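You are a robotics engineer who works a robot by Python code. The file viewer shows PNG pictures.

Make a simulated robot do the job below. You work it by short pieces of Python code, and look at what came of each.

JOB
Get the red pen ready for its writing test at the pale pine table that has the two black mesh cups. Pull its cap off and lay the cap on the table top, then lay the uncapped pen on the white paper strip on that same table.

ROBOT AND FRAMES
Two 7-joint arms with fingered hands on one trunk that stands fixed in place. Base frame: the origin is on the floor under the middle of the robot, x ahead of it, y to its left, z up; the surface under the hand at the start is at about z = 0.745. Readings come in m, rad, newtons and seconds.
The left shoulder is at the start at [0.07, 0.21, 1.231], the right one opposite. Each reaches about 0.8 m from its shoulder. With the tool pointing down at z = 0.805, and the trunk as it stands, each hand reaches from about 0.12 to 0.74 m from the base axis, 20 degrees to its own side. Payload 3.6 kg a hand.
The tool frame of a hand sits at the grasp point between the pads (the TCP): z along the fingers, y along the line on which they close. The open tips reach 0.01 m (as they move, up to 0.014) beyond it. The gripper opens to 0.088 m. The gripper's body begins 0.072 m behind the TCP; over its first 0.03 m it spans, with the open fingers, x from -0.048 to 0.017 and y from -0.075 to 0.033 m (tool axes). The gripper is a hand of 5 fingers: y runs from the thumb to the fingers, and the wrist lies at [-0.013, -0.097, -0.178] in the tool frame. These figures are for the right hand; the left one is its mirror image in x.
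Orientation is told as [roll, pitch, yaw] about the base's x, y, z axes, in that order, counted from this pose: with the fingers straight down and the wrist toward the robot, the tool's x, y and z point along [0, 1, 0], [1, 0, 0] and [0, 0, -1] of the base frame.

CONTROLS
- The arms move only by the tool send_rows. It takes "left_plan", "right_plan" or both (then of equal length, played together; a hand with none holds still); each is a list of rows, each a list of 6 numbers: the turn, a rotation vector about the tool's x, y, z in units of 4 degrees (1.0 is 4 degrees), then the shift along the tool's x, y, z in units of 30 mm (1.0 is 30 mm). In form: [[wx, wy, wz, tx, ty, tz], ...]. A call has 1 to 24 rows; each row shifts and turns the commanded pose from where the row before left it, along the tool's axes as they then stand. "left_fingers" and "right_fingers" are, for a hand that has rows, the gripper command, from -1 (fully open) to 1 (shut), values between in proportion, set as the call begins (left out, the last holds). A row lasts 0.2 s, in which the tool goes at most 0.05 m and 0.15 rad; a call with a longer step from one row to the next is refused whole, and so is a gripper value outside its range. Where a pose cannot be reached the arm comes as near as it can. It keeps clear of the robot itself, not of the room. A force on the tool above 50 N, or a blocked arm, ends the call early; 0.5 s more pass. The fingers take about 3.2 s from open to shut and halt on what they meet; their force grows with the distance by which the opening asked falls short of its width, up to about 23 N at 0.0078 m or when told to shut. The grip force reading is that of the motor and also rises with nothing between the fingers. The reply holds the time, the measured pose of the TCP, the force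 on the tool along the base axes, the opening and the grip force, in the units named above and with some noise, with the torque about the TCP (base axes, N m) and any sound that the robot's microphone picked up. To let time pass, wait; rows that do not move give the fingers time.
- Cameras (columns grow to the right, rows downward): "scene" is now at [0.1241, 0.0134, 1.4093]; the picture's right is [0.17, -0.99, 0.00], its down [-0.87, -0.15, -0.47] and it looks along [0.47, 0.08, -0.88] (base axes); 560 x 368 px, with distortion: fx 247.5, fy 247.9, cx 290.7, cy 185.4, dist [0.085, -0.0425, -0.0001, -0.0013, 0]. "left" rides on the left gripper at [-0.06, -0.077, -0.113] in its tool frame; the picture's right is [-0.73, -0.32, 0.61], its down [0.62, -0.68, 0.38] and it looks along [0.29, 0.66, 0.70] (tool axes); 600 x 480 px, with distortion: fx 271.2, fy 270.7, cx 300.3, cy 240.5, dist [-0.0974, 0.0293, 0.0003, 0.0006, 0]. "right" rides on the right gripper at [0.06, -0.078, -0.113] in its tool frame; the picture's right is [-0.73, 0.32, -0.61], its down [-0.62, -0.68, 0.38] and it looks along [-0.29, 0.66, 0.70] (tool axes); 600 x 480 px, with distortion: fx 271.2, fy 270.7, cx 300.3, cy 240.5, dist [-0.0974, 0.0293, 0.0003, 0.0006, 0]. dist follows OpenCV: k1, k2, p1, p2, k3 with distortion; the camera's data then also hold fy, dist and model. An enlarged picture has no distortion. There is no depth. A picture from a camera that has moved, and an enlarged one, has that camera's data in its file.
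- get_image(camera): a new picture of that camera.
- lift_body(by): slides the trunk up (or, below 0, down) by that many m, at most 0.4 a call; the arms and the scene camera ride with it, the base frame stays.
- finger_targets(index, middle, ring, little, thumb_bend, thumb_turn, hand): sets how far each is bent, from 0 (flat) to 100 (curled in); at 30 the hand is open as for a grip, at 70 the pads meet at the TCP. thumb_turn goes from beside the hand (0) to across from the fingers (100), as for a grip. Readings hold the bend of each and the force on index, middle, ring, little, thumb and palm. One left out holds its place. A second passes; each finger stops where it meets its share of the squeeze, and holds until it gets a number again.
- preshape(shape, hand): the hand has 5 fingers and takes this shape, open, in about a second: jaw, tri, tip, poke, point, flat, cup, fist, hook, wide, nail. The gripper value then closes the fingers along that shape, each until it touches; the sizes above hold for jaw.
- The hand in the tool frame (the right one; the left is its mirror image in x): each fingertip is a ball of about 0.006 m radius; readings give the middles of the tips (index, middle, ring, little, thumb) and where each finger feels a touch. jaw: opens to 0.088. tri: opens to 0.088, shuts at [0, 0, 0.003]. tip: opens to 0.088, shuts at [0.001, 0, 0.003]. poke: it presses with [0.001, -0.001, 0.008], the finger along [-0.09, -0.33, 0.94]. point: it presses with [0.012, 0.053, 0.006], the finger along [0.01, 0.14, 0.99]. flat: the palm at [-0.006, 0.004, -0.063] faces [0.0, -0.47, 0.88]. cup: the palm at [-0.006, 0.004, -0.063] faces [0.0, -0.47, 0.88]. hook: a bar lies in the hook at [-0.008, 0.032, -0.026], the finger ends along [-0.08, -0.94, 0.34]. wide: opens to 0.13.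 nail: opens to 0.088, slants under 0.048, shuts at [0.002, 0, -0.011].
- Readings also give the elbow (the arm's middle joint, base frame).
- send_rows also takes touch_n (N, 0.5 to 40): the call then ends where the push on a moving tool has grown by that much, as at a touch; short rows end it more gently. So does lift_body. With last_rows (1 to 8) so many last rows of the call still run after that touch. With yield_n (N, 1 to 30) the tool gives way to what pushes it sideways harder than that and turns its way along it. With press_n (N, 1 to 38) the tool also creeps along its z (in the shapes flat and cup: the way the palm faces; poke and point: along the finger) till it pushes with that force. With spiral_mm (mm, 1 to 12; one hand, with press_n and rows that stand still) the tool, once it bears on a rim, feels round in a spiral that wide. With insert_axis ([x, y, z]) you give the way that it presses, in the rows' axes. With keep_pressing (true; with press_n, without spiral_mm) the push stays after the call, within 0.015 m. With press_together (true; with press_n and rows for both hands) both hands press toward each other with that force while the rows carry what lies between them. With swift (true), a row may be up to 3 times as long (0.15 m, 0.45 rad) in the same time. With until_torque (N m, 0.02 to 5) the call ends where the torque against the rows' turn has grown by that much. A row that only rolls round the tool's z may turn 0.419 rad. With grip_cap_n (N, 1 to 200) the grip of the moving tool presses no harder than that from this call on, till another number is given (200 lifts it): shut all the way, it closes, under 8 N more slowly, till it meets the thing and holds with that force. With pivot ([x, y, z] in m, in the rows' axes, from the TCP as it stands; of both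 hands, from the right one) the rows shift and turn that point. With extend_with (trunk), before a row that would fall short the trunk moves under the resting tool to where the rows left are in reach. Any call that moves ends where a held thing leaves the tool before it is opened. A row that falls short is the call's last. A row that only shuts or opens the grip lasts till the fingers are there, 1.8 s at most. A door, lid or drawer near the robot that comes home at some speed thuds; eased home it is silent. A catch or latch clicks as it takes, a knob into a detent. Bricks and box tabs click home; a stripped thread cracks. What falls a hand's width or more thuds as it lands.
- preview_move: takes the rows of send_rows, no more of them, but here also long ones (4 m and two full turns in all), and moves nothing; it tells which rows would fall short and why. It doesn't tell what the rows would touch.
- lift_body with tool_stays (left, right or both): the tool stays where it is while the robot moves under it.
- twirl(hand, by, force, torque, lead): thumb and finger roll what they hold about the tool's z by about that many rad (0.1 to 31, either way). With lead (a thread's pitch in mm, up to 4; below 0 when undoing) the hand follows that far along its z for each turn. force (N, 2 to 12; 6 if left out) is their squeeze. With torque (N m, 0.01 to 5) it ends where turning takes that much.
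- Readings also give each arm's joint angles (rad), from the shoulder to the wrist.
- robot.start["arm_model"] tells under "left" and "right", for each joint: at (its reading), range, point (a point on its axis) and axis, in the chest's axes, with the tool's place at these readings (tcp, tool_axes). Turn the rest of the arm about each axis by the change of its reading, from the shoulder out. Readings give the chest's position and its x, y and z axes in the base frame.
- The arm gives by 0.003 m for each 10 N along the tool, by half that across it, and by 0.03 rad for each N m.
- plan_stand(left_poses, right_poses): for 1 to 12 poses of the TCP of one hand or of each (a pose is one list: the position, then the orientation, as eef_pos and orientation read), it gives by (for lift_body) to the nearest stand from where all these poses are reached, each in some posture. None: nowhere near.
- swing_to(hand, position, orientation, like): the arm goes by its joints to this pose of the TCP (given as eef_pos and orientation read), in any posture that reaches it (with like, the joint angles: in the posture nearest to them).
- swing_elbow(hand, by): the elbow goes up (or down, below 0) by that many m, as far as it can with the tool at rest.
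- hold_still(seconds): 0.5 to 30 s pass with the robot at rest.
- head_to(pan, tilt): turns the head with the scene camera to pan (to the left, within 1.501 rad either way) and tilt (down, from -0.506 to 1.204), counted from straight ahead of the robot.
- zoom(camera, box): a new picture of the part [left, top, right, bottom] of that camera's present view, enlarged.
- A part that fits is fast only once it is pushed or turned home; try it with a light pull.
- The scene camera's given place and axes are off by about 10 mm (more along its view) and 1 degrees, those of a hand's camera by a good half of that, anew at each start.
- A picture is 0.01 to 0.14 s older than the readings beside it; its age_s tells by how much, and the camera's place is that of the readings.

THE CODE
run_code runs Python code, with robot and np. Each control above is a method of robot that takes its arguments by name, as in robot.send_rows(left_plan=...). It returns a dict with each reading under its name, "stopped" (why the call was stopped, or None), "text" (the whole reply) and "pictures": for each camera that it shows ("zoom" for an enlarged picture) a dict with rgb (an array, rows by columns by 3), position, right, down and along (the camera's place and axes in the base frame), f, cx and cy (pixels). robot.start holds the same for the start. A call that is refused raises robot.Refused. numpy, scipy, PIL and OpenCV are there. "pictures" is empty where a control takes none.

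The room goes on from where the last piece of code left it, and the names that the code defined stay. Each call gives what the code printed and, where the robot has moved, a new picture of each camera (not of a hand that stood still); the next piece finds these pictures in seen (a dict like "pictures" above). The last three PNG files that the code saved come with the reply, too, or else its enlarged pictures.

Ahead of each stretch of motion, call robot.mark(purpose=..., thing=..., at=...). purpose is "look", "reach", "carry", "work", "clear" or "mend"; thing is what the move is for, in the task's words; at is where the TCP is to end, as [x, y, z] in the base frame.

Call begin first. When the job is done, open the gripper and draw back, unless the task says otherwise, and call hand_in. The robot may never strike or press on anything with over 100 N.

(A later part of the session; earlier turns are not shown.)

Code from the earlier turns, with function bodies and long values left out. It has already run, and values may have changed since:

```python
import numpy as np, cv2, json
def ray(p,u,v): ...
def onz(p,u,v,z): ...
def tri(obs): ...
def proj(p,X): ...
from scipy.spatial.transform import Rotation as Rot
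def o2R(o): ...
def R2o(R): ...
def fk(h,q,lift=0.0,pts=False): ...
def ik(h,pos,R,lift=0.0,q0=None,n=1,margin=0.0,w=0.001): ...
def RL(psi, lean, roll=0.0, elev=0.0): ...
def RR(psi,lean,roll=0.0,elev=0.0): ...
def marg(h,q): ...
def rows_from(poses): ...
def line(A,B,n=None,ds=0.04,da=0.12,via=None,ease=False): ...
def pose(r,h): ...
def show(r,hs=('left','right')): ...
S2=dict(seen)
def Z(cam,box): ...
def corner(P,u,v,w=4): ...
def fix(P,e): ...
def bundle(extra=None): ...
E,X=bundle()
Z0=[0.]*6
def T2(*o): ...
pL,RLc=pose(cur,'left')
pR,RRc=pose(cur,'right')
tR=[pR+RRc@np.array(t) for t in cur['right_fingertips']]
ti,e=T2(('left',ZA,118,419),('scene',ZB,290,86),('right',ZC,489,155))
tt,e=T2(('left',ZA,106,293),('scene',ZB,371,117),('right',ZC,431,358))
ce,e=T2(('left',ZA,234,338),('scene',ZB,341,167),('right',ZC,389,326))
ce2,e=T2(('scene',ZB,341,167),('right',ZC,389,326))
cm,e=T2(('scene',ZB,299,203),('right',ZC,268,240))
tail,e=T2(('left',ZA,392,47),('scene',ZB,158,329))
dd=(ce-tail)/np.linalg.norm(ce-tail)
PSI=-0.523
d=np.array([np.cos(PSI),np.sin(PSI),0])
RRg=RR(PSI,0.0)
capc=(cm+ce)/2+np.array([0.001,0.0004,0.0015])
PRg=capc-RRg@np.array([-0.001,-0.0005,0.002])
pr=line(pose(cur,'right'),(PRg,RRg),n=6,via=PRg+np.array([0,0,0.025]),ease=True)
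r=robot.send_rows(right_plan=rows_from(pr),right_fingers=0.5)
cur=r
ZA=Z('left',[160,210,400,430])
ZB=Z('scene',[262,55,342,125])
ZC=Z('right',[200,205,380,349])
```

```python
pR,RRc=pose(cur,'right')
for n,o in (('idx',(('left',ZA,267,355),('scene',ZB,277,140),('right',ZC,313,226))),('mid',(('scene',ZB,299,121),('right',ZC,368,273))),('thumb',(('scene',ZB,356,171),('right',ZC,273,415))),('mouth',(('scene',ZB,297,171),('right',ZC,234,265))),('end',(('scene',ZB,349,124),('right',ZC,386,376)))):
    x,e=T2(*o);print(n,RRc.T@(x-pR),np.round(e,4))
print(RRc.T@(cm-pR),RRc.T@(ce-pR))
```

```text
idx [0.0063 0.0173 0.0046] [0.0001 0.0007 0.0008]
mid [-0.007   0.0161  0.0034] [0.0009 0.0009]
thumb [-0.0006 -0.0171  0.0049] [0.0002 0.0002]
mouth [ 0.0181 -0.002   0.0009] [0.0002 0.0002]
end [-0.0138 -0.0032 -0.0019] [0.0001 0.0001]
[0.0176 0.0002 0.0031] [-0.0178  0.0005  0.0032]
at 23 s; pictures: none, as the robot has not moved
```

```python
robot.mark(purpose='reach',thing='cap of the red pen',at=[float(v) for v in pR])
r=robot.send_rows(right_plan=[Z0],right_fingers=1,grip_cap_n=15)
print(r['text']);cur=r
ZA=Z('left',[160,210,400,430]);ZB=Z('scene',[262,55,342,125]);ZC=Z('right',[200,205,380,349])
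```

```text
t: 24.9
left_eef_pos: [0.5072, 0.0892, 0.7966]
left_orientation: [0.487, -0.005, -2.096]
left_force: [-0.5, -0.1, -0.1]
left_mean force: [-0.02, 0.1, -0.24]
left_ft_torque: [-0.01, -0.03, 0.04]
left_grip_width: 0.0039
left_grasp_force: 4.2
left_shape: nail
left_bend: [75.0, 100.0, 100.0, 100.0, 50.0, 100.0]
left_finger forces: [4.1, 0.0, 0.0, 0.0, 3.9, 0.1]
left_fingertips: [[-0.0026, 0.0073, -0.0096], [0.0073, -0.0017, -0.0478], [0.0211, -0.0039, -0.0539], [0.0311, -0.0053, -0.0578], [-0.0017, -0.0097, -0.011]]
left_touch: [[-0.0013, 0.003, -0.0088], -, -, -, [-0.0013, -0.006, -0.0094]]
left_joint angles: [1.038, 0.773, -1.007, 1.773, 1.738, -1.189, -1.449]
left_elbow: [0.2833, 0.4094, 0.9057]
right_eef_pos: [0.5795, 0.0499, 0.8054]
right_orientation: [0.0, 0.001, 1.044]
right_force: [0.4, 0.0, 1.0]
right_mean force: [-0.06, 0.04, 0.03]
right_ft_torque: [0.01, 0.0, 0.03]
right_grip_width: 0.0046
right_grasp_force: 14.4
right_shape: tri
right_bend: [67.0, 68.0, 98.0, 99.0, 67.0, 100.0]
right_finger forces: [7.7, 7.3, 0.0, 0.0, 15.0, 0.0]
right_fingertips: [[0.0057, 0.0082, 0.0034], [-0.0065, 0.0077, 0.0026], [-0.0209, -0.0065, -0.0508], [-0.0304, -0.0073, -0.0559], [-0.0001, -0.0102, 0.002]]
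right_touch: [[0.0064, 0.0052, 0.0046], [-0.0061, 0.0043, 0.0025], -, -, [-0.0001, -0.0068, 0.0025]]
right_joint angles: [1.381, 0.307, -1.361, 1.374, 1.367, -1.035, -0.01]
right_elbow: [0.3672, -0.2768, 0.9597]
right joints allow a turn about the tool's z of: [1.92, -0.873]
trunk travel left (down, up): [-0.547, 0.393]
chest position: [0.0025, 0.0015, 1.0108]
chest axes: [[1.0, 0.0, -0.0034], [0.0, 1.0, -0.0007], [0.0034, 0.0007, 1.0]]
head pan, tilt: [0.173, 1.075]
at 25 s; pictures: scene, right, 118_zoom.png, 119_zoom.png, 120_zoom.png
```

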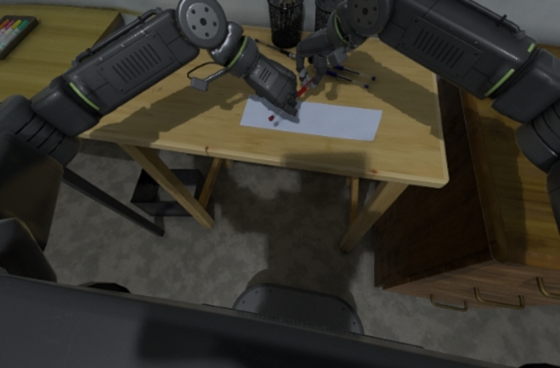

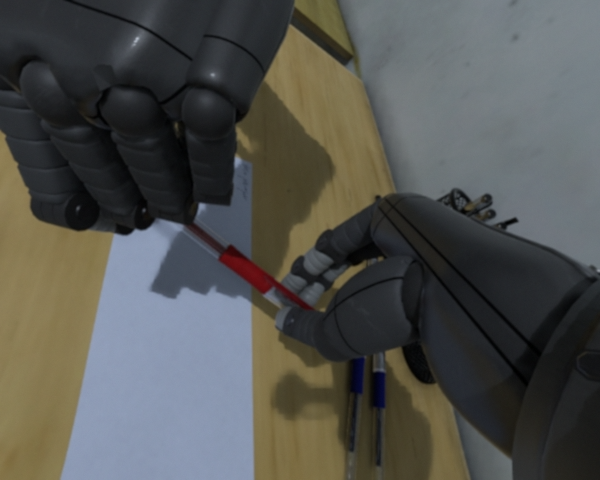

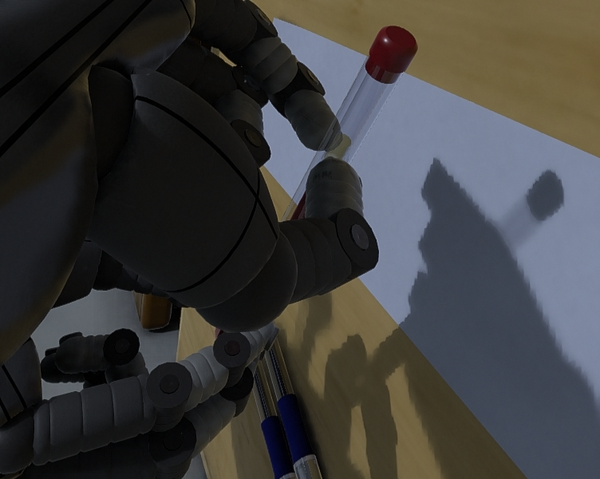

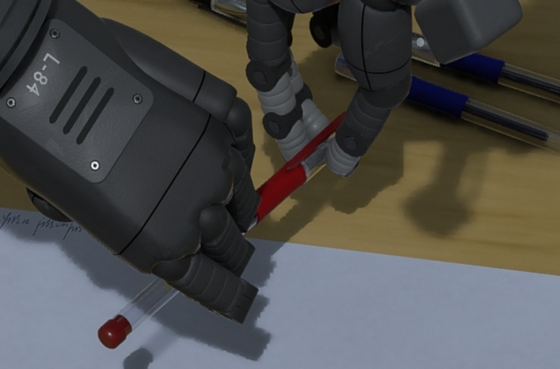

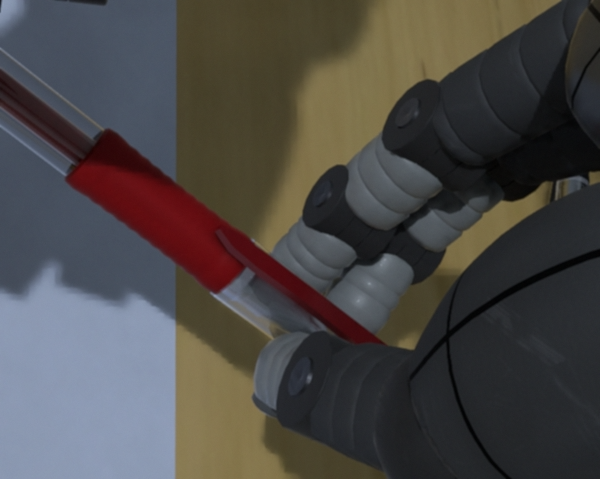

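```python
robot.mark(purpose='work',thing='cap of the red pen',at=[float(v) for v in pR+0.05*d])
r=robot.send_rows(left_plan=[Z0]*2,left_fingers=1,grip_cap_n=18)
print(r['text']);cur=r
ZA=Z('left',[160,210,400,430])
```

```text
t: 25.4
left_eef_pos: [0.5072, 0.0892, 0.7966]
left_orientation: [0.487, -0.005, -2.096]
left_force: [0.2, 0.2, -0.7]
left_mean force: [-0.19, -0.25, -0.22]
left_ft_torque: [0.01, 0.02, 0.0]
left_grip_width: 0.0038
left_grasp_force: 8.1
left_shape: nail
left_bend: [75.0, 100.0, 100.0, 100.0, 50.0, 100.0]
left_finger forces: [7.2, 0.0, 0.0, 0.0, 6.6, 0.0]
left_fingertips: [[-0.0026, 0.0073, -0.0096], [0.0076, -0.0024, -0.0491], [0.0211, -0.0039, -0.0539], [0.0304, -0.0062, -0.0592], [-0.0017, -0.0097, -0.011]]
left_touch: [[0.0007, 0.0029, -0.0074], -, -, -, [-0.0003, -0.0066, -0.0092]]
left_joint angles: [1.038, 0.773, -1.007, 1.773, 1.738, -1.189, -1.449]
left_elbow: [0.2833, 0.4094, 0.9057]
right_eef_pos: [0.5795, 0.0499, 0.8054]
right_orientation: [0.0, 0.002, 1.044]
right_force: [-0.3, 0.4, 0.1]
right_mean force: [-0.16, -0.11, 0.32]
right_ft_torque: [0.0, 0.02, -0.04]
right_grip_width: 0.0042
right_grasp_force: 14.9
right_shape: tri
right_bend: [67.0, 68.0, 100.0, 100.0, 67.0, 100.0]
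right_finger forces: [7.5, 6.9, 0.1, 0.1, 14.4, 0.1]
right_fingertips: [[0.0057, 0.0082, 0.0034], [-0.0065, 0.0077, 0.0026], [-0.0203, -0.0065, -0.053], [-0.0298, -0.0072, -0.0584], [-0.0001, -0.0102, 0.002]]
right_touch: [[0.006, 0.005, 0.0039], [-0.0057, 0.0052, 0.0032], -, -, [-0.0003, -0.0058, 0.0024]]
right_joint angles: [1.381, 0.307, -1.361, 1.374, 1.367, -1.035, -0.01]
right_elbow: [0.3672, -0.2768, 0.9597]
left joints allow a turn about the tool's z of: [3.142, -2.094]
trunk travel left (down, up): [-0.547, 0.393]
chest position: [0.0025, 0.0015, 1.0108]
chest axes: [[1.0, 0.0, -0.0034], [0.0, 1.0, -0.0007], [0.0034, 0.0007, 1.0]]
head pan, tilt: [0.173, 1.075]
at 25 s; pictures: scene, 123_zoom.png
```

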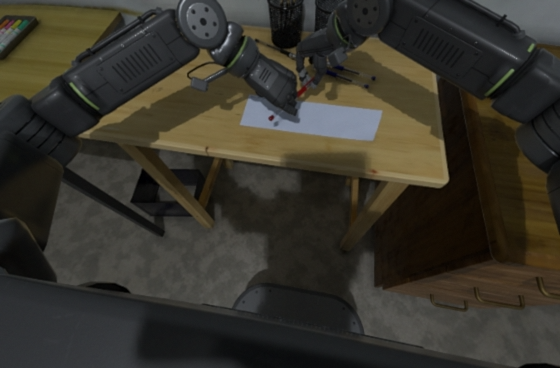

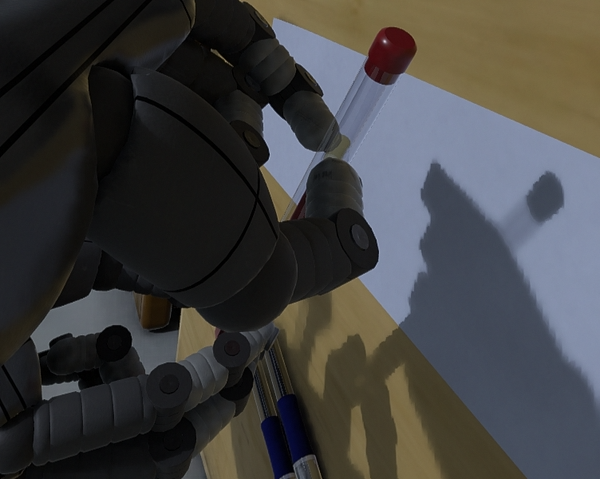

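```python
A=pose(cur,'right')
r=robot.send_rows(right_plan=rows_from(line(A,(A[0]+0.012*d,A[1]),n=5)))
print(r['text']);cur=r
ZA=Z('left',[160,210,400,430]);ZB=Z('scene',[262,55,342,125]);ZC=Z('right',[190,205,370,349])
```

```text
t: 26.8
left_eef_pos: [0.5068, 0.0892, 0.7965]
left_orientation: [0.487, -0.005, -2.096]
left_force: [0.4, 0.1, -0.4]
left_ft_torque: [0.01, 0.01, 0.01]
left_grip_width: 0.0025
left_grasp_force: 8.0
left_shape: nail
left_bend: [75.0, 100.0, 100.0, 100.0, 50.0, 100.0]
left_finger forces: [7.4, 0.0, 0.0, 0.0, 7.2, 0.0]
left_fingertips: [[-0.0031, 0.0056, -0.0102], [0.0071, -0.001, -0.0498], [0.0221, -0.0031, -0.055], [0.0312, -0.0035, -0.0595], [-0.0037, -0.0094, -0.0118]]
left_touch: [[-0.0034, 0.0021, -0.0073], -, -, -, [-0.0019, -0.0062, -0.008]]
left_joint angles: [1.038, 0.773, -1.007, 1.775, 1.738, -1.189, -1.449]
left_elbow: [0.2833, 0.4094, 0.9057]
right_eef_pos: [0.5907, 0.0444, 0.8054]
right_orientation: [0.002, 0.002, 1.044]
right_force: [0.3, -0.9, 1.3]
right_ft_torque: [0.02, -0.03, 0.02]
right_grip_width: 0.0048
right_grasp_force: 15.5
right_shape: tri
right_bend: [67.0, 68.0, 100.0, 100.0, 67.0, 100.0]
right_finger forces: [7.9, 6.5, 0.0, 0.0, 14.2, 0.0]
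right_fingertips: [[0.0057, 0.0082, 0.0034], [-0.0086, 0.0082, 0.0033], [-0.0215, -0.0042, -0.0553], [-0.0313, -0.005, -0.0585], [-0.0001, -0.0102, 0.002]]
right_touch: [[0.006, 0.0055, 0.0039], [-0.0079, 0.0054, 0.0032], -, -, [-0.0003, -0.0058, 0.0021]]
right_joint angles: [1.379, 0.3, -1.351, 1.323, 1.388, -1.037, -0.063]
right_elbow: [0.3666, -0.2739, 0.9613]
right joints allow a turn about the tool's z of: [2.094, -0.873]
trunk travel left (down, up): [-0.547, 0.393]
chest position: [0.0026, 0.0015, 1.0108]
chest axes: [[1.0, 0.0, -0.0034], [0.0, 1.0, -0.0007], [0.0034, 0.0007, 1.0]]
head pan, tilt: [0.173, 1.075]
heard: pop
at 27 s; pictures: scene, right, 126_zoom.png, 127_zoom.png, 128_zoom.png
```

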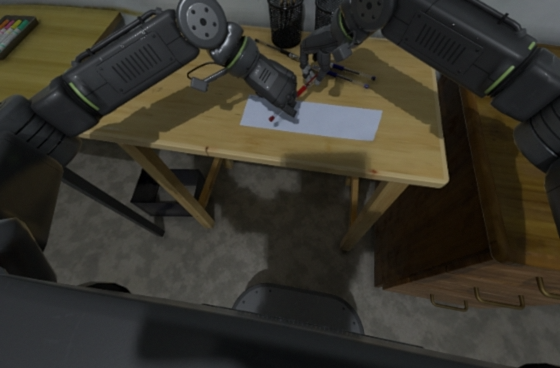

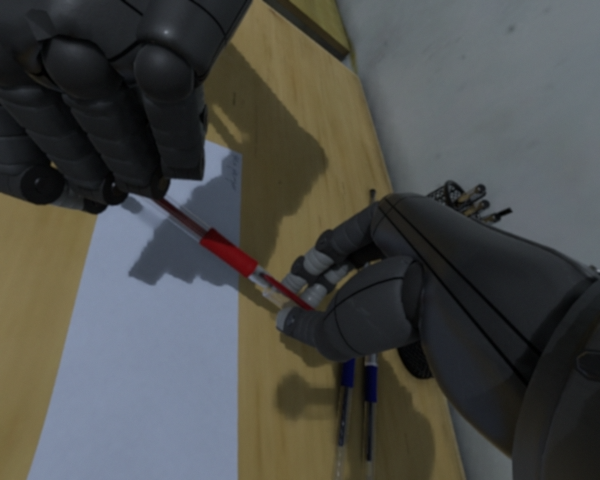

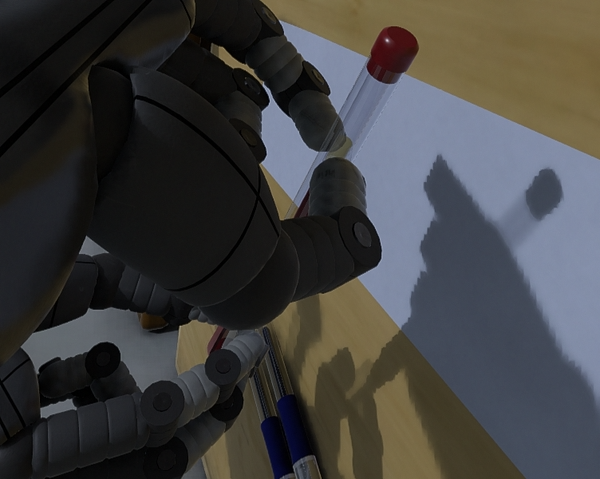

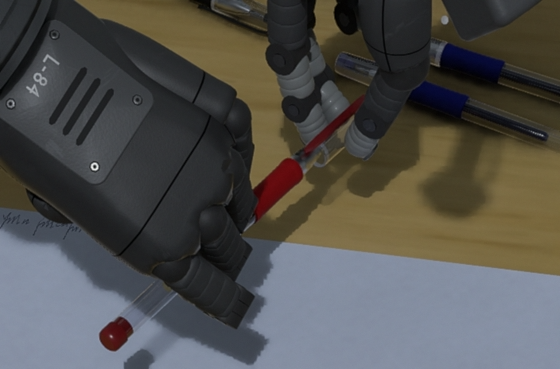

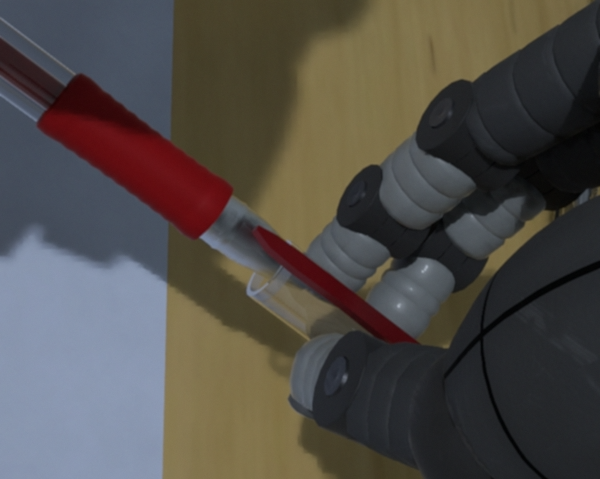

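```python
Pr=fix(S2['right'],E['right'])
print('blue1',onz(Pr,190,96,.749),onz(Pr,291,242,.749),'blue2',onz(Pr,220,100,.749),'black cap',onz(Pr,178,60,.749))
ql0=cur['left_joint angles'];qr0=cur['right_joint angles']
for psi,y in ((-1.57,0.12),(-1.4,0.12),(-1.25,0.12),(-1.57,0.05),(-1.4,0.05),(1.2,0.05),(1.4,0.05),(1.57,0.05),(1.57,0.02)):
    q=ql0
    for s in np.linspace(0.2,1,5):
        e,q=ik('left',np.array([0.507,0.089,0.80])*(1-s)+s*np.array([0.54,y,0.745]),RL(-0.523*(1-s)+s*psi,0.49),-0.22,q0=q,margin=0.02)
    rows=rows_from(line(pose(cur,'left'),(np.array([0.54,y,0.745]),RL(psi,0.49))))
    print(psi,y,round(e,4),q.round(2),fk('left',q,-0.22,True)[2][3].round(2),robot.preview_move(left_plan=rows)['text'].split('left fingertips')[0])
```

```text
blue1 [0.7007 0.0522 0.749 ] [ 0.6515 -0.0846  0.749 ] blue2 [0.7247 0.037  0.749 ] black cap [0.7255 0.0841 0.749 ]
-1.57 0.12 0.0283 [ 1.77  0.35 -2.38  1.09  2.79 -1.39 -2.98] [0.36 0.3  1.05] left hand would fall short: row 8, 9 (row 8: joint 5, 6 at its end (1 is at the shoulder); short by 0.008 m and 0.122 rad; no clear posture reaches the last pose from here; it does with the tool turned by [0.0, -0.227, 0.122] rad about the base axes; with extend_with the robot looks for a place from which the rows are in reach)

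-1.4 0.12 0.0134 [ 1.74  0.38 -2.36  1.06  2.84 -1.39 -2.91] [0.36 0.3  1.04] left hand would fall short: row 8 (row 8: joint 5, 6 at its end (1 is at the shoulder); short by 0.007 m and 0.087 rad; no clear posture reaches the last pose from here; it does with the tool turned by [0.035, -0.227, 0.122] rad about the base axes; with extend_with the robot looks for a place from which the rows are in reach)

-1.25 0.12 0.0001 [ 1.7   0.41 -2.29  1.03  2.84 -1.39 -2.8 ] [0.36 0.31 1.03] every row is in reach

-1.57 0.05 0.0233 [ 1.73  0.21 -2.34  1.    2.84 -1.39 -2.94] [0.37 0.25 1.04] left hand would fall short: row 8, 9 (row 8: joint 5, 6 at its end (1 is at the shoulder); short by 0.006 m and 0.087 rad; no clear posture reaches the last pose from here; it does with the tool turned by [0.0, -0.227, 0.122] rad about the base axes; with extend_with the robot looks for a place from which the rows are in reach)

-1.4 0.05 0.0084 [ 1.69  0.24 -2.27  0.97  2.84 -1.39 -2.81] [0.37 0.26 1.03] left hand would fall short: row 8 (row 8: joint 5, 6 at its end (1 is at the shoulder); short by 0.004 m and 0.052 rad; no clear posture reaches the last pose from here; it does with the tool turned by [0.035, -0.227, 0.122] rad about the base axes; with extend_with the robot looks for a place from which the rows are in reach)

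1.2 0.05 0.0 [ 1.59  0.34 -1.92  1.81  0.71 -1.39  1.15] [0.37 0.29 1.01] every row is in reach

1.4 0.05 0.0 [ 1.74  0.2  -2.1   1.72  0.9  -1.39  1.39] [0.37 0.25 1.05] every row is in reach

1.57 0.05 0.0 [ 1.8   0.09 -2.19  1.64  1.08 -1.39  1.52] [0.37 0.21 1.07] every row is in reach

1.57 0.02 0.0 [ 1.8  -0.   -2.19  1.55  1.13 -1.39  1.52] [0.37 0.18 1.06] every row is in reach
at 27 s; pictures: scene
```

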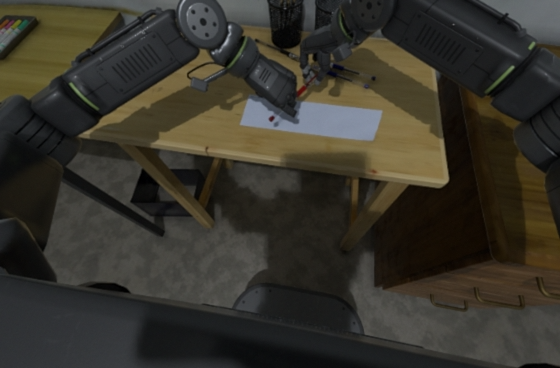

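```python
A=pose(cur,'right')
P1=A[0]+0.028*d
PC=np.array([0.638,0.036,0.763])
robot.mark(purpose='carry',thing='cap of the red pen',at=[0.638,0.036,0.754])
path=line(A,(P1,A[1]),n=3)+line((P1,A[1]),(PC,A[1]),n=5,via=[0.636,0.026,0.803])[1:]
r=robot.send_rows(right_plan=rows_from(path))
show(r)
if r['stopped'] is None:
    A=pose(r,'right')
    r=robot.send_rows(right_plan=rows_from(line(A,(np.array([A[0][0],A[0][1],0.7525]),A[1]),n=6)),touch_n=2)
print(r['text']);cur=r
ZB=Z('scene',[262,55,362,125]);ZC=Z('right',[200,215,380,359])
```

```text
t 28.9 stopped None chest [0.0027, 0.0016, 1.0108]
left {'eef_pos': [0.5069, 0.0893, 0.7965], 'orientation': [0.487, -0.005, -2.096], 'force': [-0.5, 0.3, 0.4], 'ft_torque': [0.01, -0.02, 0.01], 'grip_width': 0.0025, 'grasp_force': 7.8, 'shape': 'nail', 'bend': [75.0, 100.0, 100.0, 100.0, 50.0, 100.0], 'finger forces': [6.9, 0.0, 0.0, 0.0, 6.8, 0.0], 'fingertips': [[-0.0031, 0.0056, -0.0102], [0.0071, -0.001, -0.0498], [0.0221, -0.0031, -0.055], [0.0312, -0.0035, -0.0595], [-0.0023, -0.0099, -0.0109]], 'joint angles': [1.038, 0.773, -1.007, 1.775, 1.737, -1.189, -1.447], 'elbow': [0.2833, 0.4094, 0.9057]} [('left_touch', [[-0.0044, 0.0029, -0.0089], None, None, None, [-0.0027, -0.0056, -0.0096]])]
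right {'eef_pos': [0.6375, 0.035, 0.7622], 'orientation': [0.001, 0.002, 1.046], 'force': [1.3, 0.2, -0.2], 'ft_torque': [-0.01, 0.03, 0.03], 'grip_width': 0.0048, 'grasp_force': 14.7, 'shape': 'tri', 'bend': [67.0, 68.0, 100.0, 100.0, 67.0, 100.0], 'finger forces': [7.7, 6.5, 0.1, 0.0, 14.3, 0.1], 'fingertips': [[0.0057, 0.0082, 0.0034], [-0.0086, 0.0082, 0.0033], [-0.0215, -0.0042, -0.0553], [-0.0313, -0.005, -0.0585], [0.0001, -0.009, 0.0024]], 'joint angles': [1.321, 0.183, -1.314, 0.993, 1.445, -0.99, -0.33], 'elbow': [0.3694, -0.2409, 0.9437]} [('right_touch', [[0.0065, 0.0052, 0.0043], [-0.0081, 0.005, 0.003], None, None, [-0.0004, -0.0057, 0.0021]])]
t: 30.9
left_eef_pos: [0.5068, 0.0892, 0.7964]
left_orientation: [0.487, -0.005, -2.096]
left_force: [0.5, 0.1, -0.6]
left_ft_torque: [-0.02, 0.02, 0.02]
left_grip_width: 0.0025
left_grasp_force: 7.7
left_shape: nail
left_bend: [75.0, 100.0, 100.0, 100.0, 50.0, 100.0]
left_finger forces: [6.9, 0.0, 0.1, 0.0, 6.8, 0.0]
left_fingertips: [[-0.0031, 0.0056, -0.0102], [0.0071, -0.001, -0.0498], [0.0221, -0.0031, -0.055], [0.0312, -0.0035, -0.0595], [-0.0023, -0.0099, -0.0109]]
left_touch: [[-0.0039, 0.0022, -0.0094], -, -, -, [-0.0033, -0.0065, -0.0082]]
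left_joint angles: [1.038, 0.773, -1.007, 1.775, 1.738, -1.189, -1.449]
left_elbow: [0.2833, 0.4094, 0.9057]
right_eef_pos: [0.6383, 0.0361, 0.7556]
right_orientation: [0.001, 0.002, 1.046]
right_force: [0.8, -1.3, 1.0]
right_ft_torque: [-0.03, 0.0, 0.01]
right_grip_width: 0.0049
right_grasp_force: 14.9
right_shape: tri
right_bend: [68.0, 68.0, 100.0, 100.0, 67.0, 100.0]
right_finger forces: [8.1, 7.2, 0.0, 0.0, 14.6, 0.2]
right_fingertips: [[0.0077, 0.0077, 0.0047], [-0.0068, 0.0075, 0.0032], [-0.0215, -0.0042, -0.0553], [-0.0313, -0.005, -0.0585], [0.0002, -0.0105, 0.0026]]
right_touch: [[0.0079, 0.005, 0.0044], [-0.0064, 0.0052, 0.0034], -, -, [0.0007, -0.0058, 0.0024]]
right_joint angles: [1.307, 0.176, -1.314, 0.979, 1.438, -0.977, -0.339]
right_elbow: [0.3688, -0.2365, 0.938]
right joints allow a turn about the tool's z of: [1.92, -0.349]
trunk travel left (down, up): [-0.546, 0.394]
chest position: [0.0026, 0.0015, 1.0108]
chest axes: [[1.0, 0.0, -0.0034], [0.0, 1.0, -0.0007], [0.0034, 0.0007, 1.0]]
head pan, tilt: [0.173, 1.075]
stopped in row 6 (right hand): the force on the tool changed by as much as was asked; the commanded pose now lies on the row's line, as far along as the tool got
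at 31 s; pictures: scene, right, 142_zoom.png, 143_zoom.png
```

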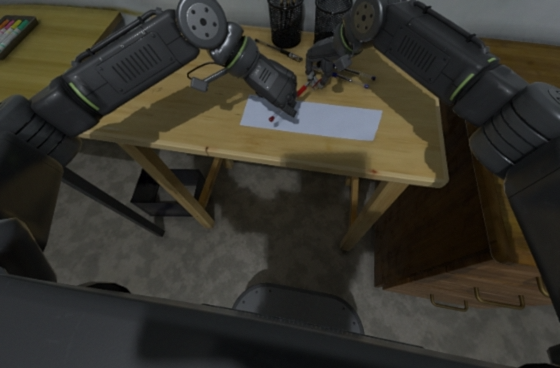

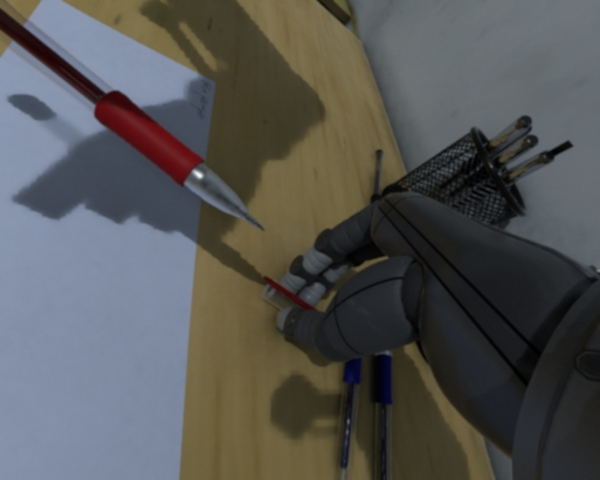

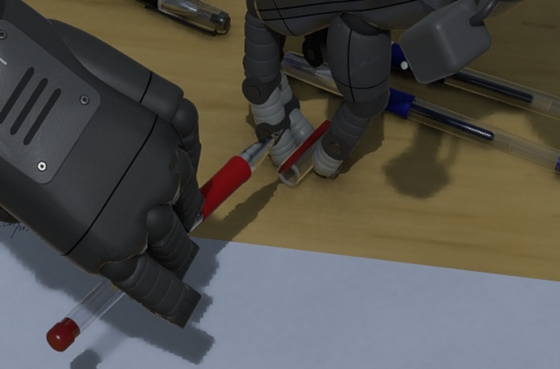

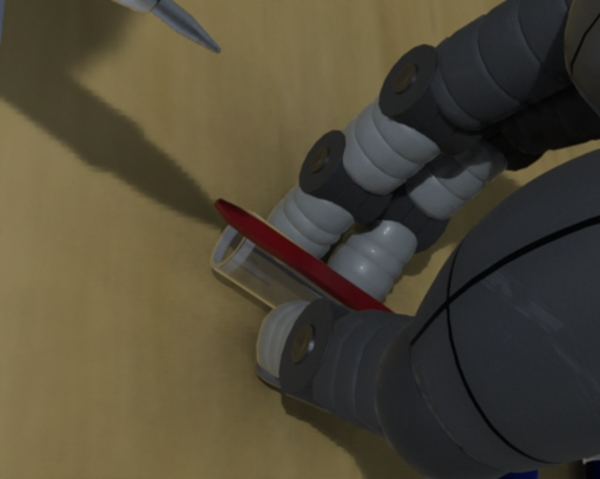

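```python
pL,RLc=pose(cur,'left')
ptip,e=T2(('scene',ZB,279,135),('right',ZC,219,51));print('tip',ptip,e,RLc.T@(ptip-pL))
PA=np.array([0.59,-0.17,0.86])
robot.mark(purpose='clear',thing='cap of the red pen',at=[float(v) for v in PA])
r=robot.send_rows(right_plan=[Z0],right_fingers=0.4)
print(r['right_grip_width'],r['right_finger forces'],r['stopped'])
if r['right_grip_width']>0.018:
    A=pose(r,'right');P1=A[0]+np.array([0.002,0,0.025])
    path=line(A,(P1,A[1]),n=2)+line((P1,A[1]),(PA,o2R([0,0,0.9])),n=8,via=[0.64,0.02,0.86])[1:]
    r=robot.send_rows(right_plan=rows_from(path))
print(r['text']);cur=r
ZB=Z('scene',[252,55,372,135]);ZA=Z('left',[160,210,400,430])
ql0=cur['left_joint angles']
for lift in (-0.12,-0.05,0):
  for psi,y in ((-1.57,0.07),(-1.45,0.07),(1.57,0.05)):
    q=ql0
    for s in np.linspace(0.2,1,5):
        e,q=ik('left',np.array([0.507,0.089,0.80])*(1-s)+s*np.array([0.54,y,0.745]),RL(-0.523*(1-s)+s*psi,0.49),lift,q0=q,margin=0.04)
    print(lift,psi,y,round(e,4),q.round(2),fk('left',q,lift,True)[2][3].round(2))
```

```text
tip [0.5915 0.0468 0.7998] [np.float64(0.0003522005646399499), np.float64(0.0003522005646401184)] [ 0.0851 -0.0058  0.0412]
0.0258 [0.2, 0.0, 0.0, 0.0, 0.2, 0.0] None
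t: 35.5
left_eef_pos: [0.5066, 0.0893, 0.7966]
left_orientation: [0.485, -0.003, -2.096]
left_force: [0.4, 0.4, -0.8]
left_ft_torque: [0.0, -0.01, 0.0]
left_grip_width: 0.0022
left_grasp_force: 8.0
left_shape: nail
left_bend: [75.0, 100.0, 100.0, 100.0, 50.0, 100.0]
left_finger forces: [7.7, 0.1, 0.1, 0.1, 7.8, 0.0]
left_fingertips: [[-0.0029, 0.0058, -0.0096], [0.0071, -0.001, -0.0498], [0.0221, -0.0031, -0.055], [0.0312, -0.0035, -0.0595], [-0.0029, -0.0103, -0.0108]]
left_touch: [[-0.0014, 0.003, -0.0075], -, -, -, [-0.0012, -0.006, -0.0072]]
left_joint angles: [1.038, 0.773, -1.007, 1.773, 1.738, -1.189, -1.449]
left_elbow: [0.2833, 0.4094, 0.9057]
right_eef_pos: [0.5895, -0.1736, 0.859]
right_orientation: [-0.002, -0.002, 0.902]
right_force: [0.2, -0.8, 0.3]
right_ft_torque: [0.0, -0.03, 0.01]
right_grip_width: 0.0258
right_grasp_force: 0.1
right_shape: tri
right_bend: [57.0, 58.0, 95.0, 96.0, 59.0, 100.0]
right_finger forces: [0.0, 0.1, 0.1, 0.0, 0.0, 0.1]
right_fingertips: [[0.0068, 0.0188, 0.0037], [-0.0072, 0.0192, 0.0026], [-0.0217, -0.0058, -0.0463], [-0.0293, -0.007, -0.0524], [0.0004, -0.0205, 0.0031]]
right_joint angles: [1.356, 0.812, -1.164, 1.546, 1.548, -1.178, -0.229]
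right_elbow: [0.2991, -0.4137, 0.9726]
right joints allow a turn about the tool's z of: [2.269, -0.873]
trunk travel left (down, up): [-0.546, 0.394]
chest position: [0.0034, -0.0006, 1.0107]
chest axes: [[1.0, 0.0001, -0.0033], [-0.0001, 1.0, -0.0001], [0.0033, 0.0001, 1.0]]
head pan, tilt: [0.173, 1.075]
-0.12 -1.57 0.07 0.0269 [ 1.46  0.21 -2.19  0.83  2.62 -1.37 -2.96] [0.37 0.25 1.06]
-0.12 -1.45 0.07 0.0151 [ 1.46  0.19 -2.27  0.77  2.76 -1.37 -2.96] [0.37 0.25 1.06]
-0.12 1.57 0.05 0.0011 [ 0.3  -0.36 -0.35  1.46 -0.85 -1.37  0.18] [0.18 0.09 0.85]
-0.05 -1.57 0.07 0.0364 [ 1.24  0.18 -1.96  0.66  2.35 -1.37 -2.96] [0.36 0.24 1.07]
-0.05 -1.45 0.07 0.0252 [ 1.23  0.16 -2.    0.58  2.46 -1.37 -2.96] [0.35 0.23 1.07]
-0.05 1.57 0.05 0.0 [ 0.39 -0.14 -0.63  1.26 -0.62 -1.37  0.52] [0.21 0.15 0.91]
0 -1.57 0.07 0.0484 [ 1.09  0.15 -1.71  0.55  2.07 -1.37 -2.96] [0.34 0.23 1.08]
0 -1.45 0.07 0.038 [ 1.07  0.13 -1.69  0.47  2.13 -1.37 -2.96] [0.34 0.22 1.08]
0 1.57 0.05 0.0 [ 0.37 -0.22 -0.52  1.06 -0.75 -1.19  0.58] [0.2  0.13 0.96]
at 36 s; pictures: scene, right, 147_zoom.png, 148_zoom.png
```

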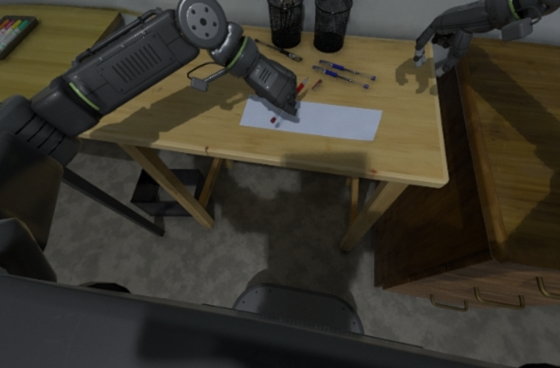

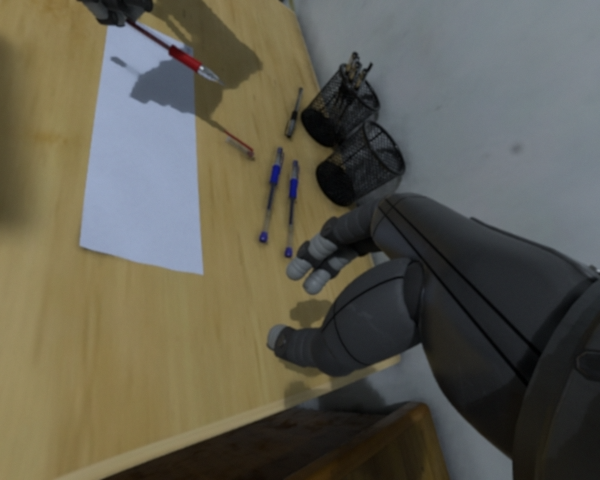

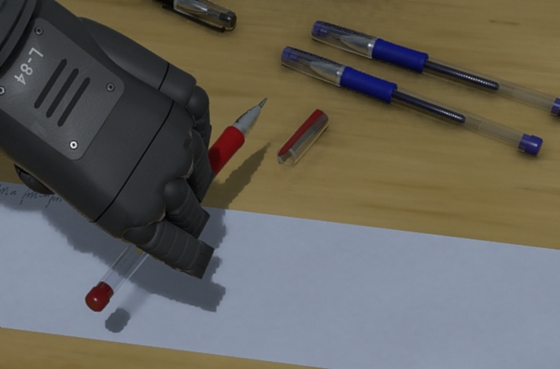

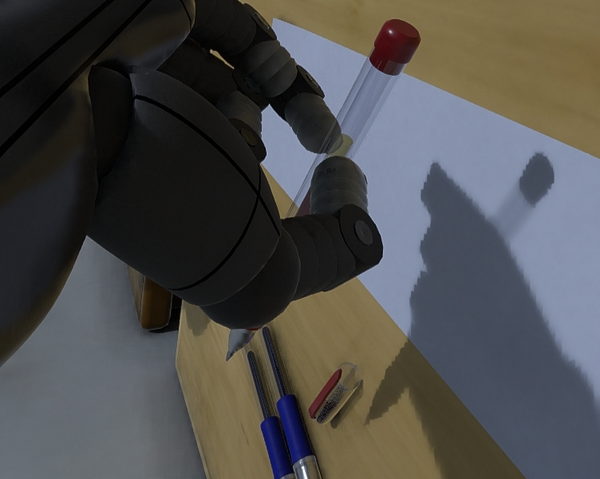

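```python
pL,RLc=pose(cur,'left')
ptip,e1=T2(('scene',ZB,266,99),('left',ZA,226,361),('right',seen['right'],220,82));tail,e2=T2(('scene',ZB,98,297),('left',ZA,396,41))
a=RLc.T@(tail-pL);b=RLc.T@(ptip-pL);u=(b-a)/np.linalg.norm(b-a)
print(ptip,tail,np.round(e1,4),np.round(e2,4),a,b,u)
lean=np.arctan2(u[2],u[0]);print('lean',lean)
Rp=RL(np.pi/2+np.arcsin(u[1]),lean+0.01)
pin_t=a+0.037*u
PP=np.array([0.539,0.05,0.7495+0.014])-Rp@pin_t
print(PP,Rp@u)
path=line((pL,RLc),(PP,Rp),n=21,via=[0.53,0.06,0.797],ease=True)
pv=robot.preview_move(left_plan=rows_from(path+[(PP-np.array([0,0,0.017]),Rp)]));print(pv['text'])
if 'short' not in pv['text']:
    robot.mark(purpose='carry',thing='uncapped red pen',at=[float(v) for v in PP-np.array([0,0,0.014])])
    r=robot.send_rows(left_plan=rows_from(path))
    print(r['text']);cur=r
    ZB=Z('scene',[245,70,365,150]);ZA=Z('left',[160,200,400,420]);ZC=Z('right',[40,20,260,200])
```

```text
[0.589  0.0546 0.8094] [0.4687 0.1095 0.799 ] [0.0021 0.0022 0.0028] [0.0008 0.0008] [-0.0368  0.0015 -0.0222] [ 0.0844 -0.0112  0.03  ] [ 0.9144 -0.0961  0.3932]
lean 0.40607081273332013
[0.5416 0.0556 0.7577] [-0.    1.    0.01]
every row is in reach
left fingertips at the last pose, as now bent (base frame): [[0.547, 0.049, 0.749], [0.539, 0.042, 0.79], [0.539, 0.054, 0.8], [0.538, 0.061, 0.808], [0.531, 0.05, 0.75]]
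t: 40.9
left_eef_pos: [0.543, 0.0556, 0.7577]
left_orientation: [0.422, -0.003, -0.102]
left_force: [-0.7, 0.0, -0.5]
left_ft_torque: [-0.02, 0.02, 0.02]
left_grip_width: 0.0035
left_grasp_force: 8.3
left_shape: nail
left_bend: [75.0, 100.0, 100.0, 100.0, 50.0, 100.0]
left_finger forces: [7.4, 0.1, 0.1, 0.0, 7.6, 0.1]
left_fingertips: [[-0.0032, 0.0063, -0.0113], [0.0071, -0.001, -0.0498], [0.0221, -0.0031, -0.055], [0.0312, -0.0035, -0.0595], [-0.0021, -0.0096, -0.0104]]
left_touch: [[-0.0029, 0.003, -0.0091], -, -, -, [-0.002, -0.0061, -0.0107]]
left_joint angles: [1.724, 0.262, -2.028, 1.749, 0.915, -1.422, 1.415]
left_elbow: [0.3673, 0.2659, 1.0471]
right_eef_pos: [0.5893, -0.1738, 0.8589]
right_orientation: [-0.002, -0.003, 0.902]
right_force: [-0.2, 0.8, -0.3]
right_ft_torque: [0.03, 0.0, 0.0]
right_grip_width: 0.0258
right_grasp_force: 0.1
right_shape: tri
right_bend: [57.0, 58.0, 95.0, 96.0, 59.0, 100.0]
right_finger forces: [0.0, 0.1, 0.0, 0.1, 0.0, 0.0]
right_fingertips: [[0.0068, 0.0188, 0.0037], [-0.0072, 0.0192, 0.0026], [-0.0217, -0.0058, -0.0463], [-0.0293, -0.007, -0.0524], [0.0004, -0.0205, 0.0031]]
right_joint angles: [1.379, 0.819, -1.208, 1.55, 1.566, -1.152, -0.227]
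right_elbow: [0.2972, -0.4147, 0.9804]
left joints allow a turn about the tool's z of: [2.094, -0.873]
trunk travel left (down, up): [-0.546, 0.394]
chest position: [0.0037, -0.0014, 1.0139]
chest axes: [[1.0, 0.0, -0.0034], [0.0, 1.0, 0.0008], [0.0034, -0.0008, 1.0]]
head pan, tilt: [0.173, 1.075]
at 41 s; pictures: scene, left, 152_zoom.png, 153_zoom.png, 154_zoom.png
```

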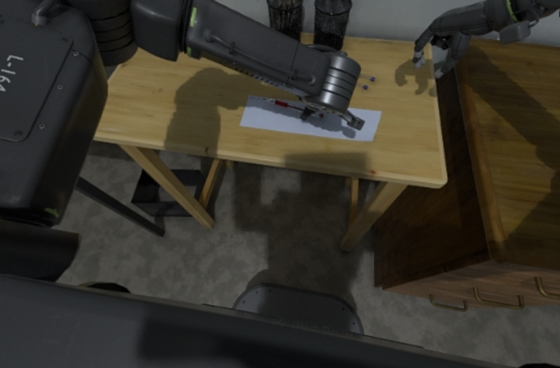

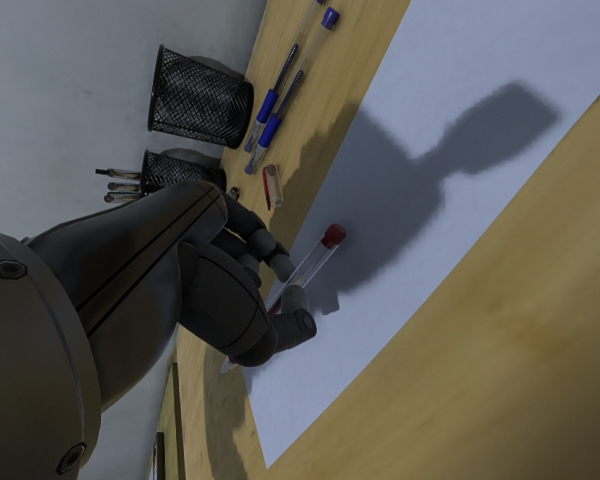

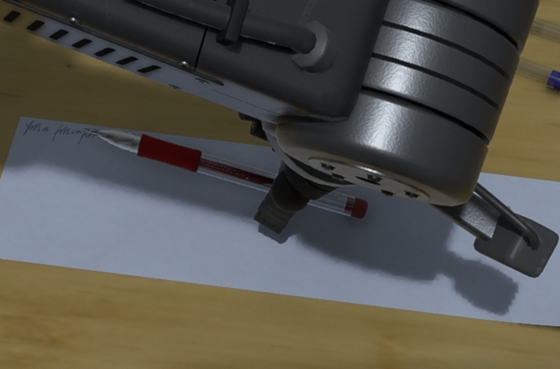

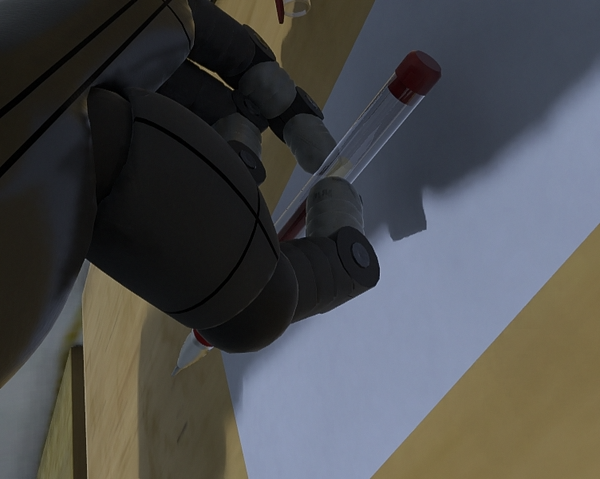

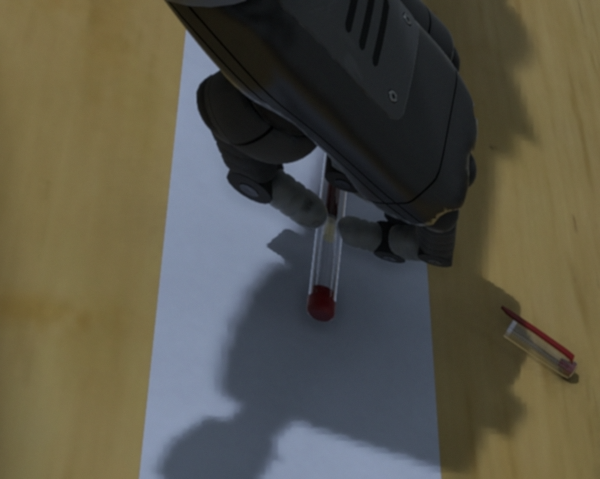

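```python
pL,RLc=pose(cur,'left')
ptip,e1=T2(('scene',ZB,87,130),('left',ZA,172,378));tail,e2=T2(('scene',ZB,359,208),('left',ZA,418,72),('right',ZC,321,308))
print(ptip,tail,np.round(e1,4),np.round(e2,4),np.linalg.norm(ptip-tail))
print('pinch',pL+RLc@np.array([-0.0025,-0.0017,-0.0095]))
ZA2=Z('left',[160,200,400,420]);ZB2=Z('scene',[245,70,365,150])
```

```text
[0.544  0.1462 0.7827] [0.5381 0.0126 0.7581] [0.0002 0.0002] [0.0003 0.0002 0.0004] 0.1360006377892201
pinch [0.5407 0.0496 0.7653]
at 41 s; pictures: 156_zoom.png, 157_zoom.png
```

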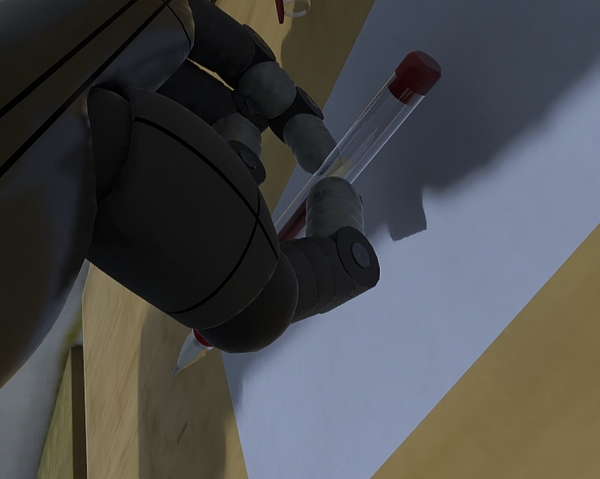

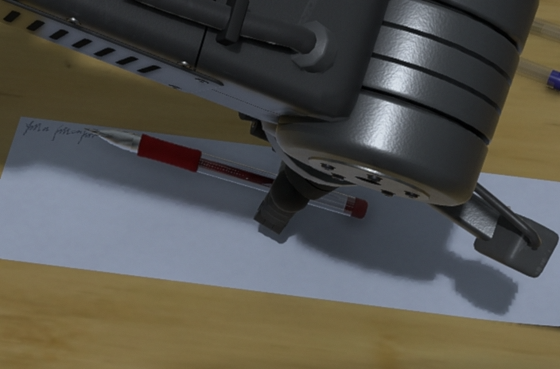

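```python
u=(ptip-tail)/np.linalg.norm(ptip-tail)
ax=np.cross(u,[0,1,0]);Rn=Rot.from_rotvec(ax/np.linalg.norm(ax)*np.arccos(u[1])).as_matrix()@RLc
tm=np.array([-0.0026,-0.0017,-0.0108])
P1=np.array([0.539,0.0496,0.756])-Rn@tm;P2=P1-np.array([0,0,0.0055])
print(R2o(Rn),P2)
robot.mark(purpose='carry',thing='uncapped red pen',at=[float(v) for v in P2])
path=line((pL,RLc),(P1,Rn),n=4)+line((P1,Rn),(P2,Rn),n=4)[1:]
r=robot.send_rows(left_plan=rows_from(path),touch_n=2,grip_cap_n=8)
print(r['text']);cur=r
ZB=Z('scene',[245,70,365,150]);ZA=Z('left',[160,200,400,420]);ZC=Z('right',[40,20,260,200])
```

```text
[ 0.241  -0.0174 -0.0568] [0.5412 0.0546 0.7407]
t: 42.8
left_eef_pos: [0.539, 0.0539, 0.7427]
left_orientation: [0.237, -0.017, -0.053]
left_force: [0.3, -0.5, 1.2]
left_ft_torque: [0.0, -0.01, 0.01]
left_grip_width: 0.0043
left_grasp_force: 3.6
left_shape: nail
left_bend: [75.0, 98.0, 100.0, 100.0, 50.0, 100.0]
left_finger forces: [3.7, 0.0, 0.0, 0.1, 4.0, 0.0]
left_fingertips: [[-0.0037, 0.0069, -0.0112], [0.0079, -0.0017, -0.0455], [0.0214, -0.004, -0.052], [0.0313, -0.0052, -0.0569], [-0.0021, -0.0096, -0.0104]]
left_touch: [[-0.0014, 0.003, -0.0086], -, -, -, [-0.002, -0.0061, -0.0094]]
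left_joint angles: [1.784, 0.302, -2.122, 1.796, 0.932, -1.234, 1.604]
left_elbow: [0.3687, 0.2774, 1.0624]
right_eef_pos: [0.5891, -0.1738, 0.8591]
right_orientation: [-0.002, -0.003, 0.902]
right_force: [0.3, -0.6, -0.1]
right_ft_torque: [0.04, 0.0, 0.0]
right_grip_width: 0.0258
right_grasp_force: 0.1
right_shape: tri
right_bend: [57.0, 58.0, 95.0, 96.0, 59.0, 100.0]
right_finger forces: [0.0, 0.1, 0.0, 0.0, 0.1, 0.1]
right_fingertips: [[0.0068, 0.0188, 0.0037], [-0.0072, 0.0192, 0.0026], [-0.0217, -0.0058, -0.0463], [-0.0293, -0.007, -0.0524], [0.0004, -0.0205, 0.0031]]
right_joint angles: [1.384, 0.819, -1.206, 1.548, 1.569, -1.157, -0.225]
right_elbow: [0.2962, -0.4159, 0.9796]
left joints allow a turn about the tool's z of: [2.269, -1.047]
trunk travel left (down, up): [-0.546, 0.394]
chest position: [0.0037, -0.0006, 1.0111]
chest axes: [[1.0, 0.0, -0.0032], [0.0, 1.0, 0.0008], [0.0032, -0.0008, 1.0]]
head pan, tilt: [0.173, 1.075]
at 43 s; pictures: scene, left, 159_zoom.png, 160_zoom.png, 161_zoom.png
```

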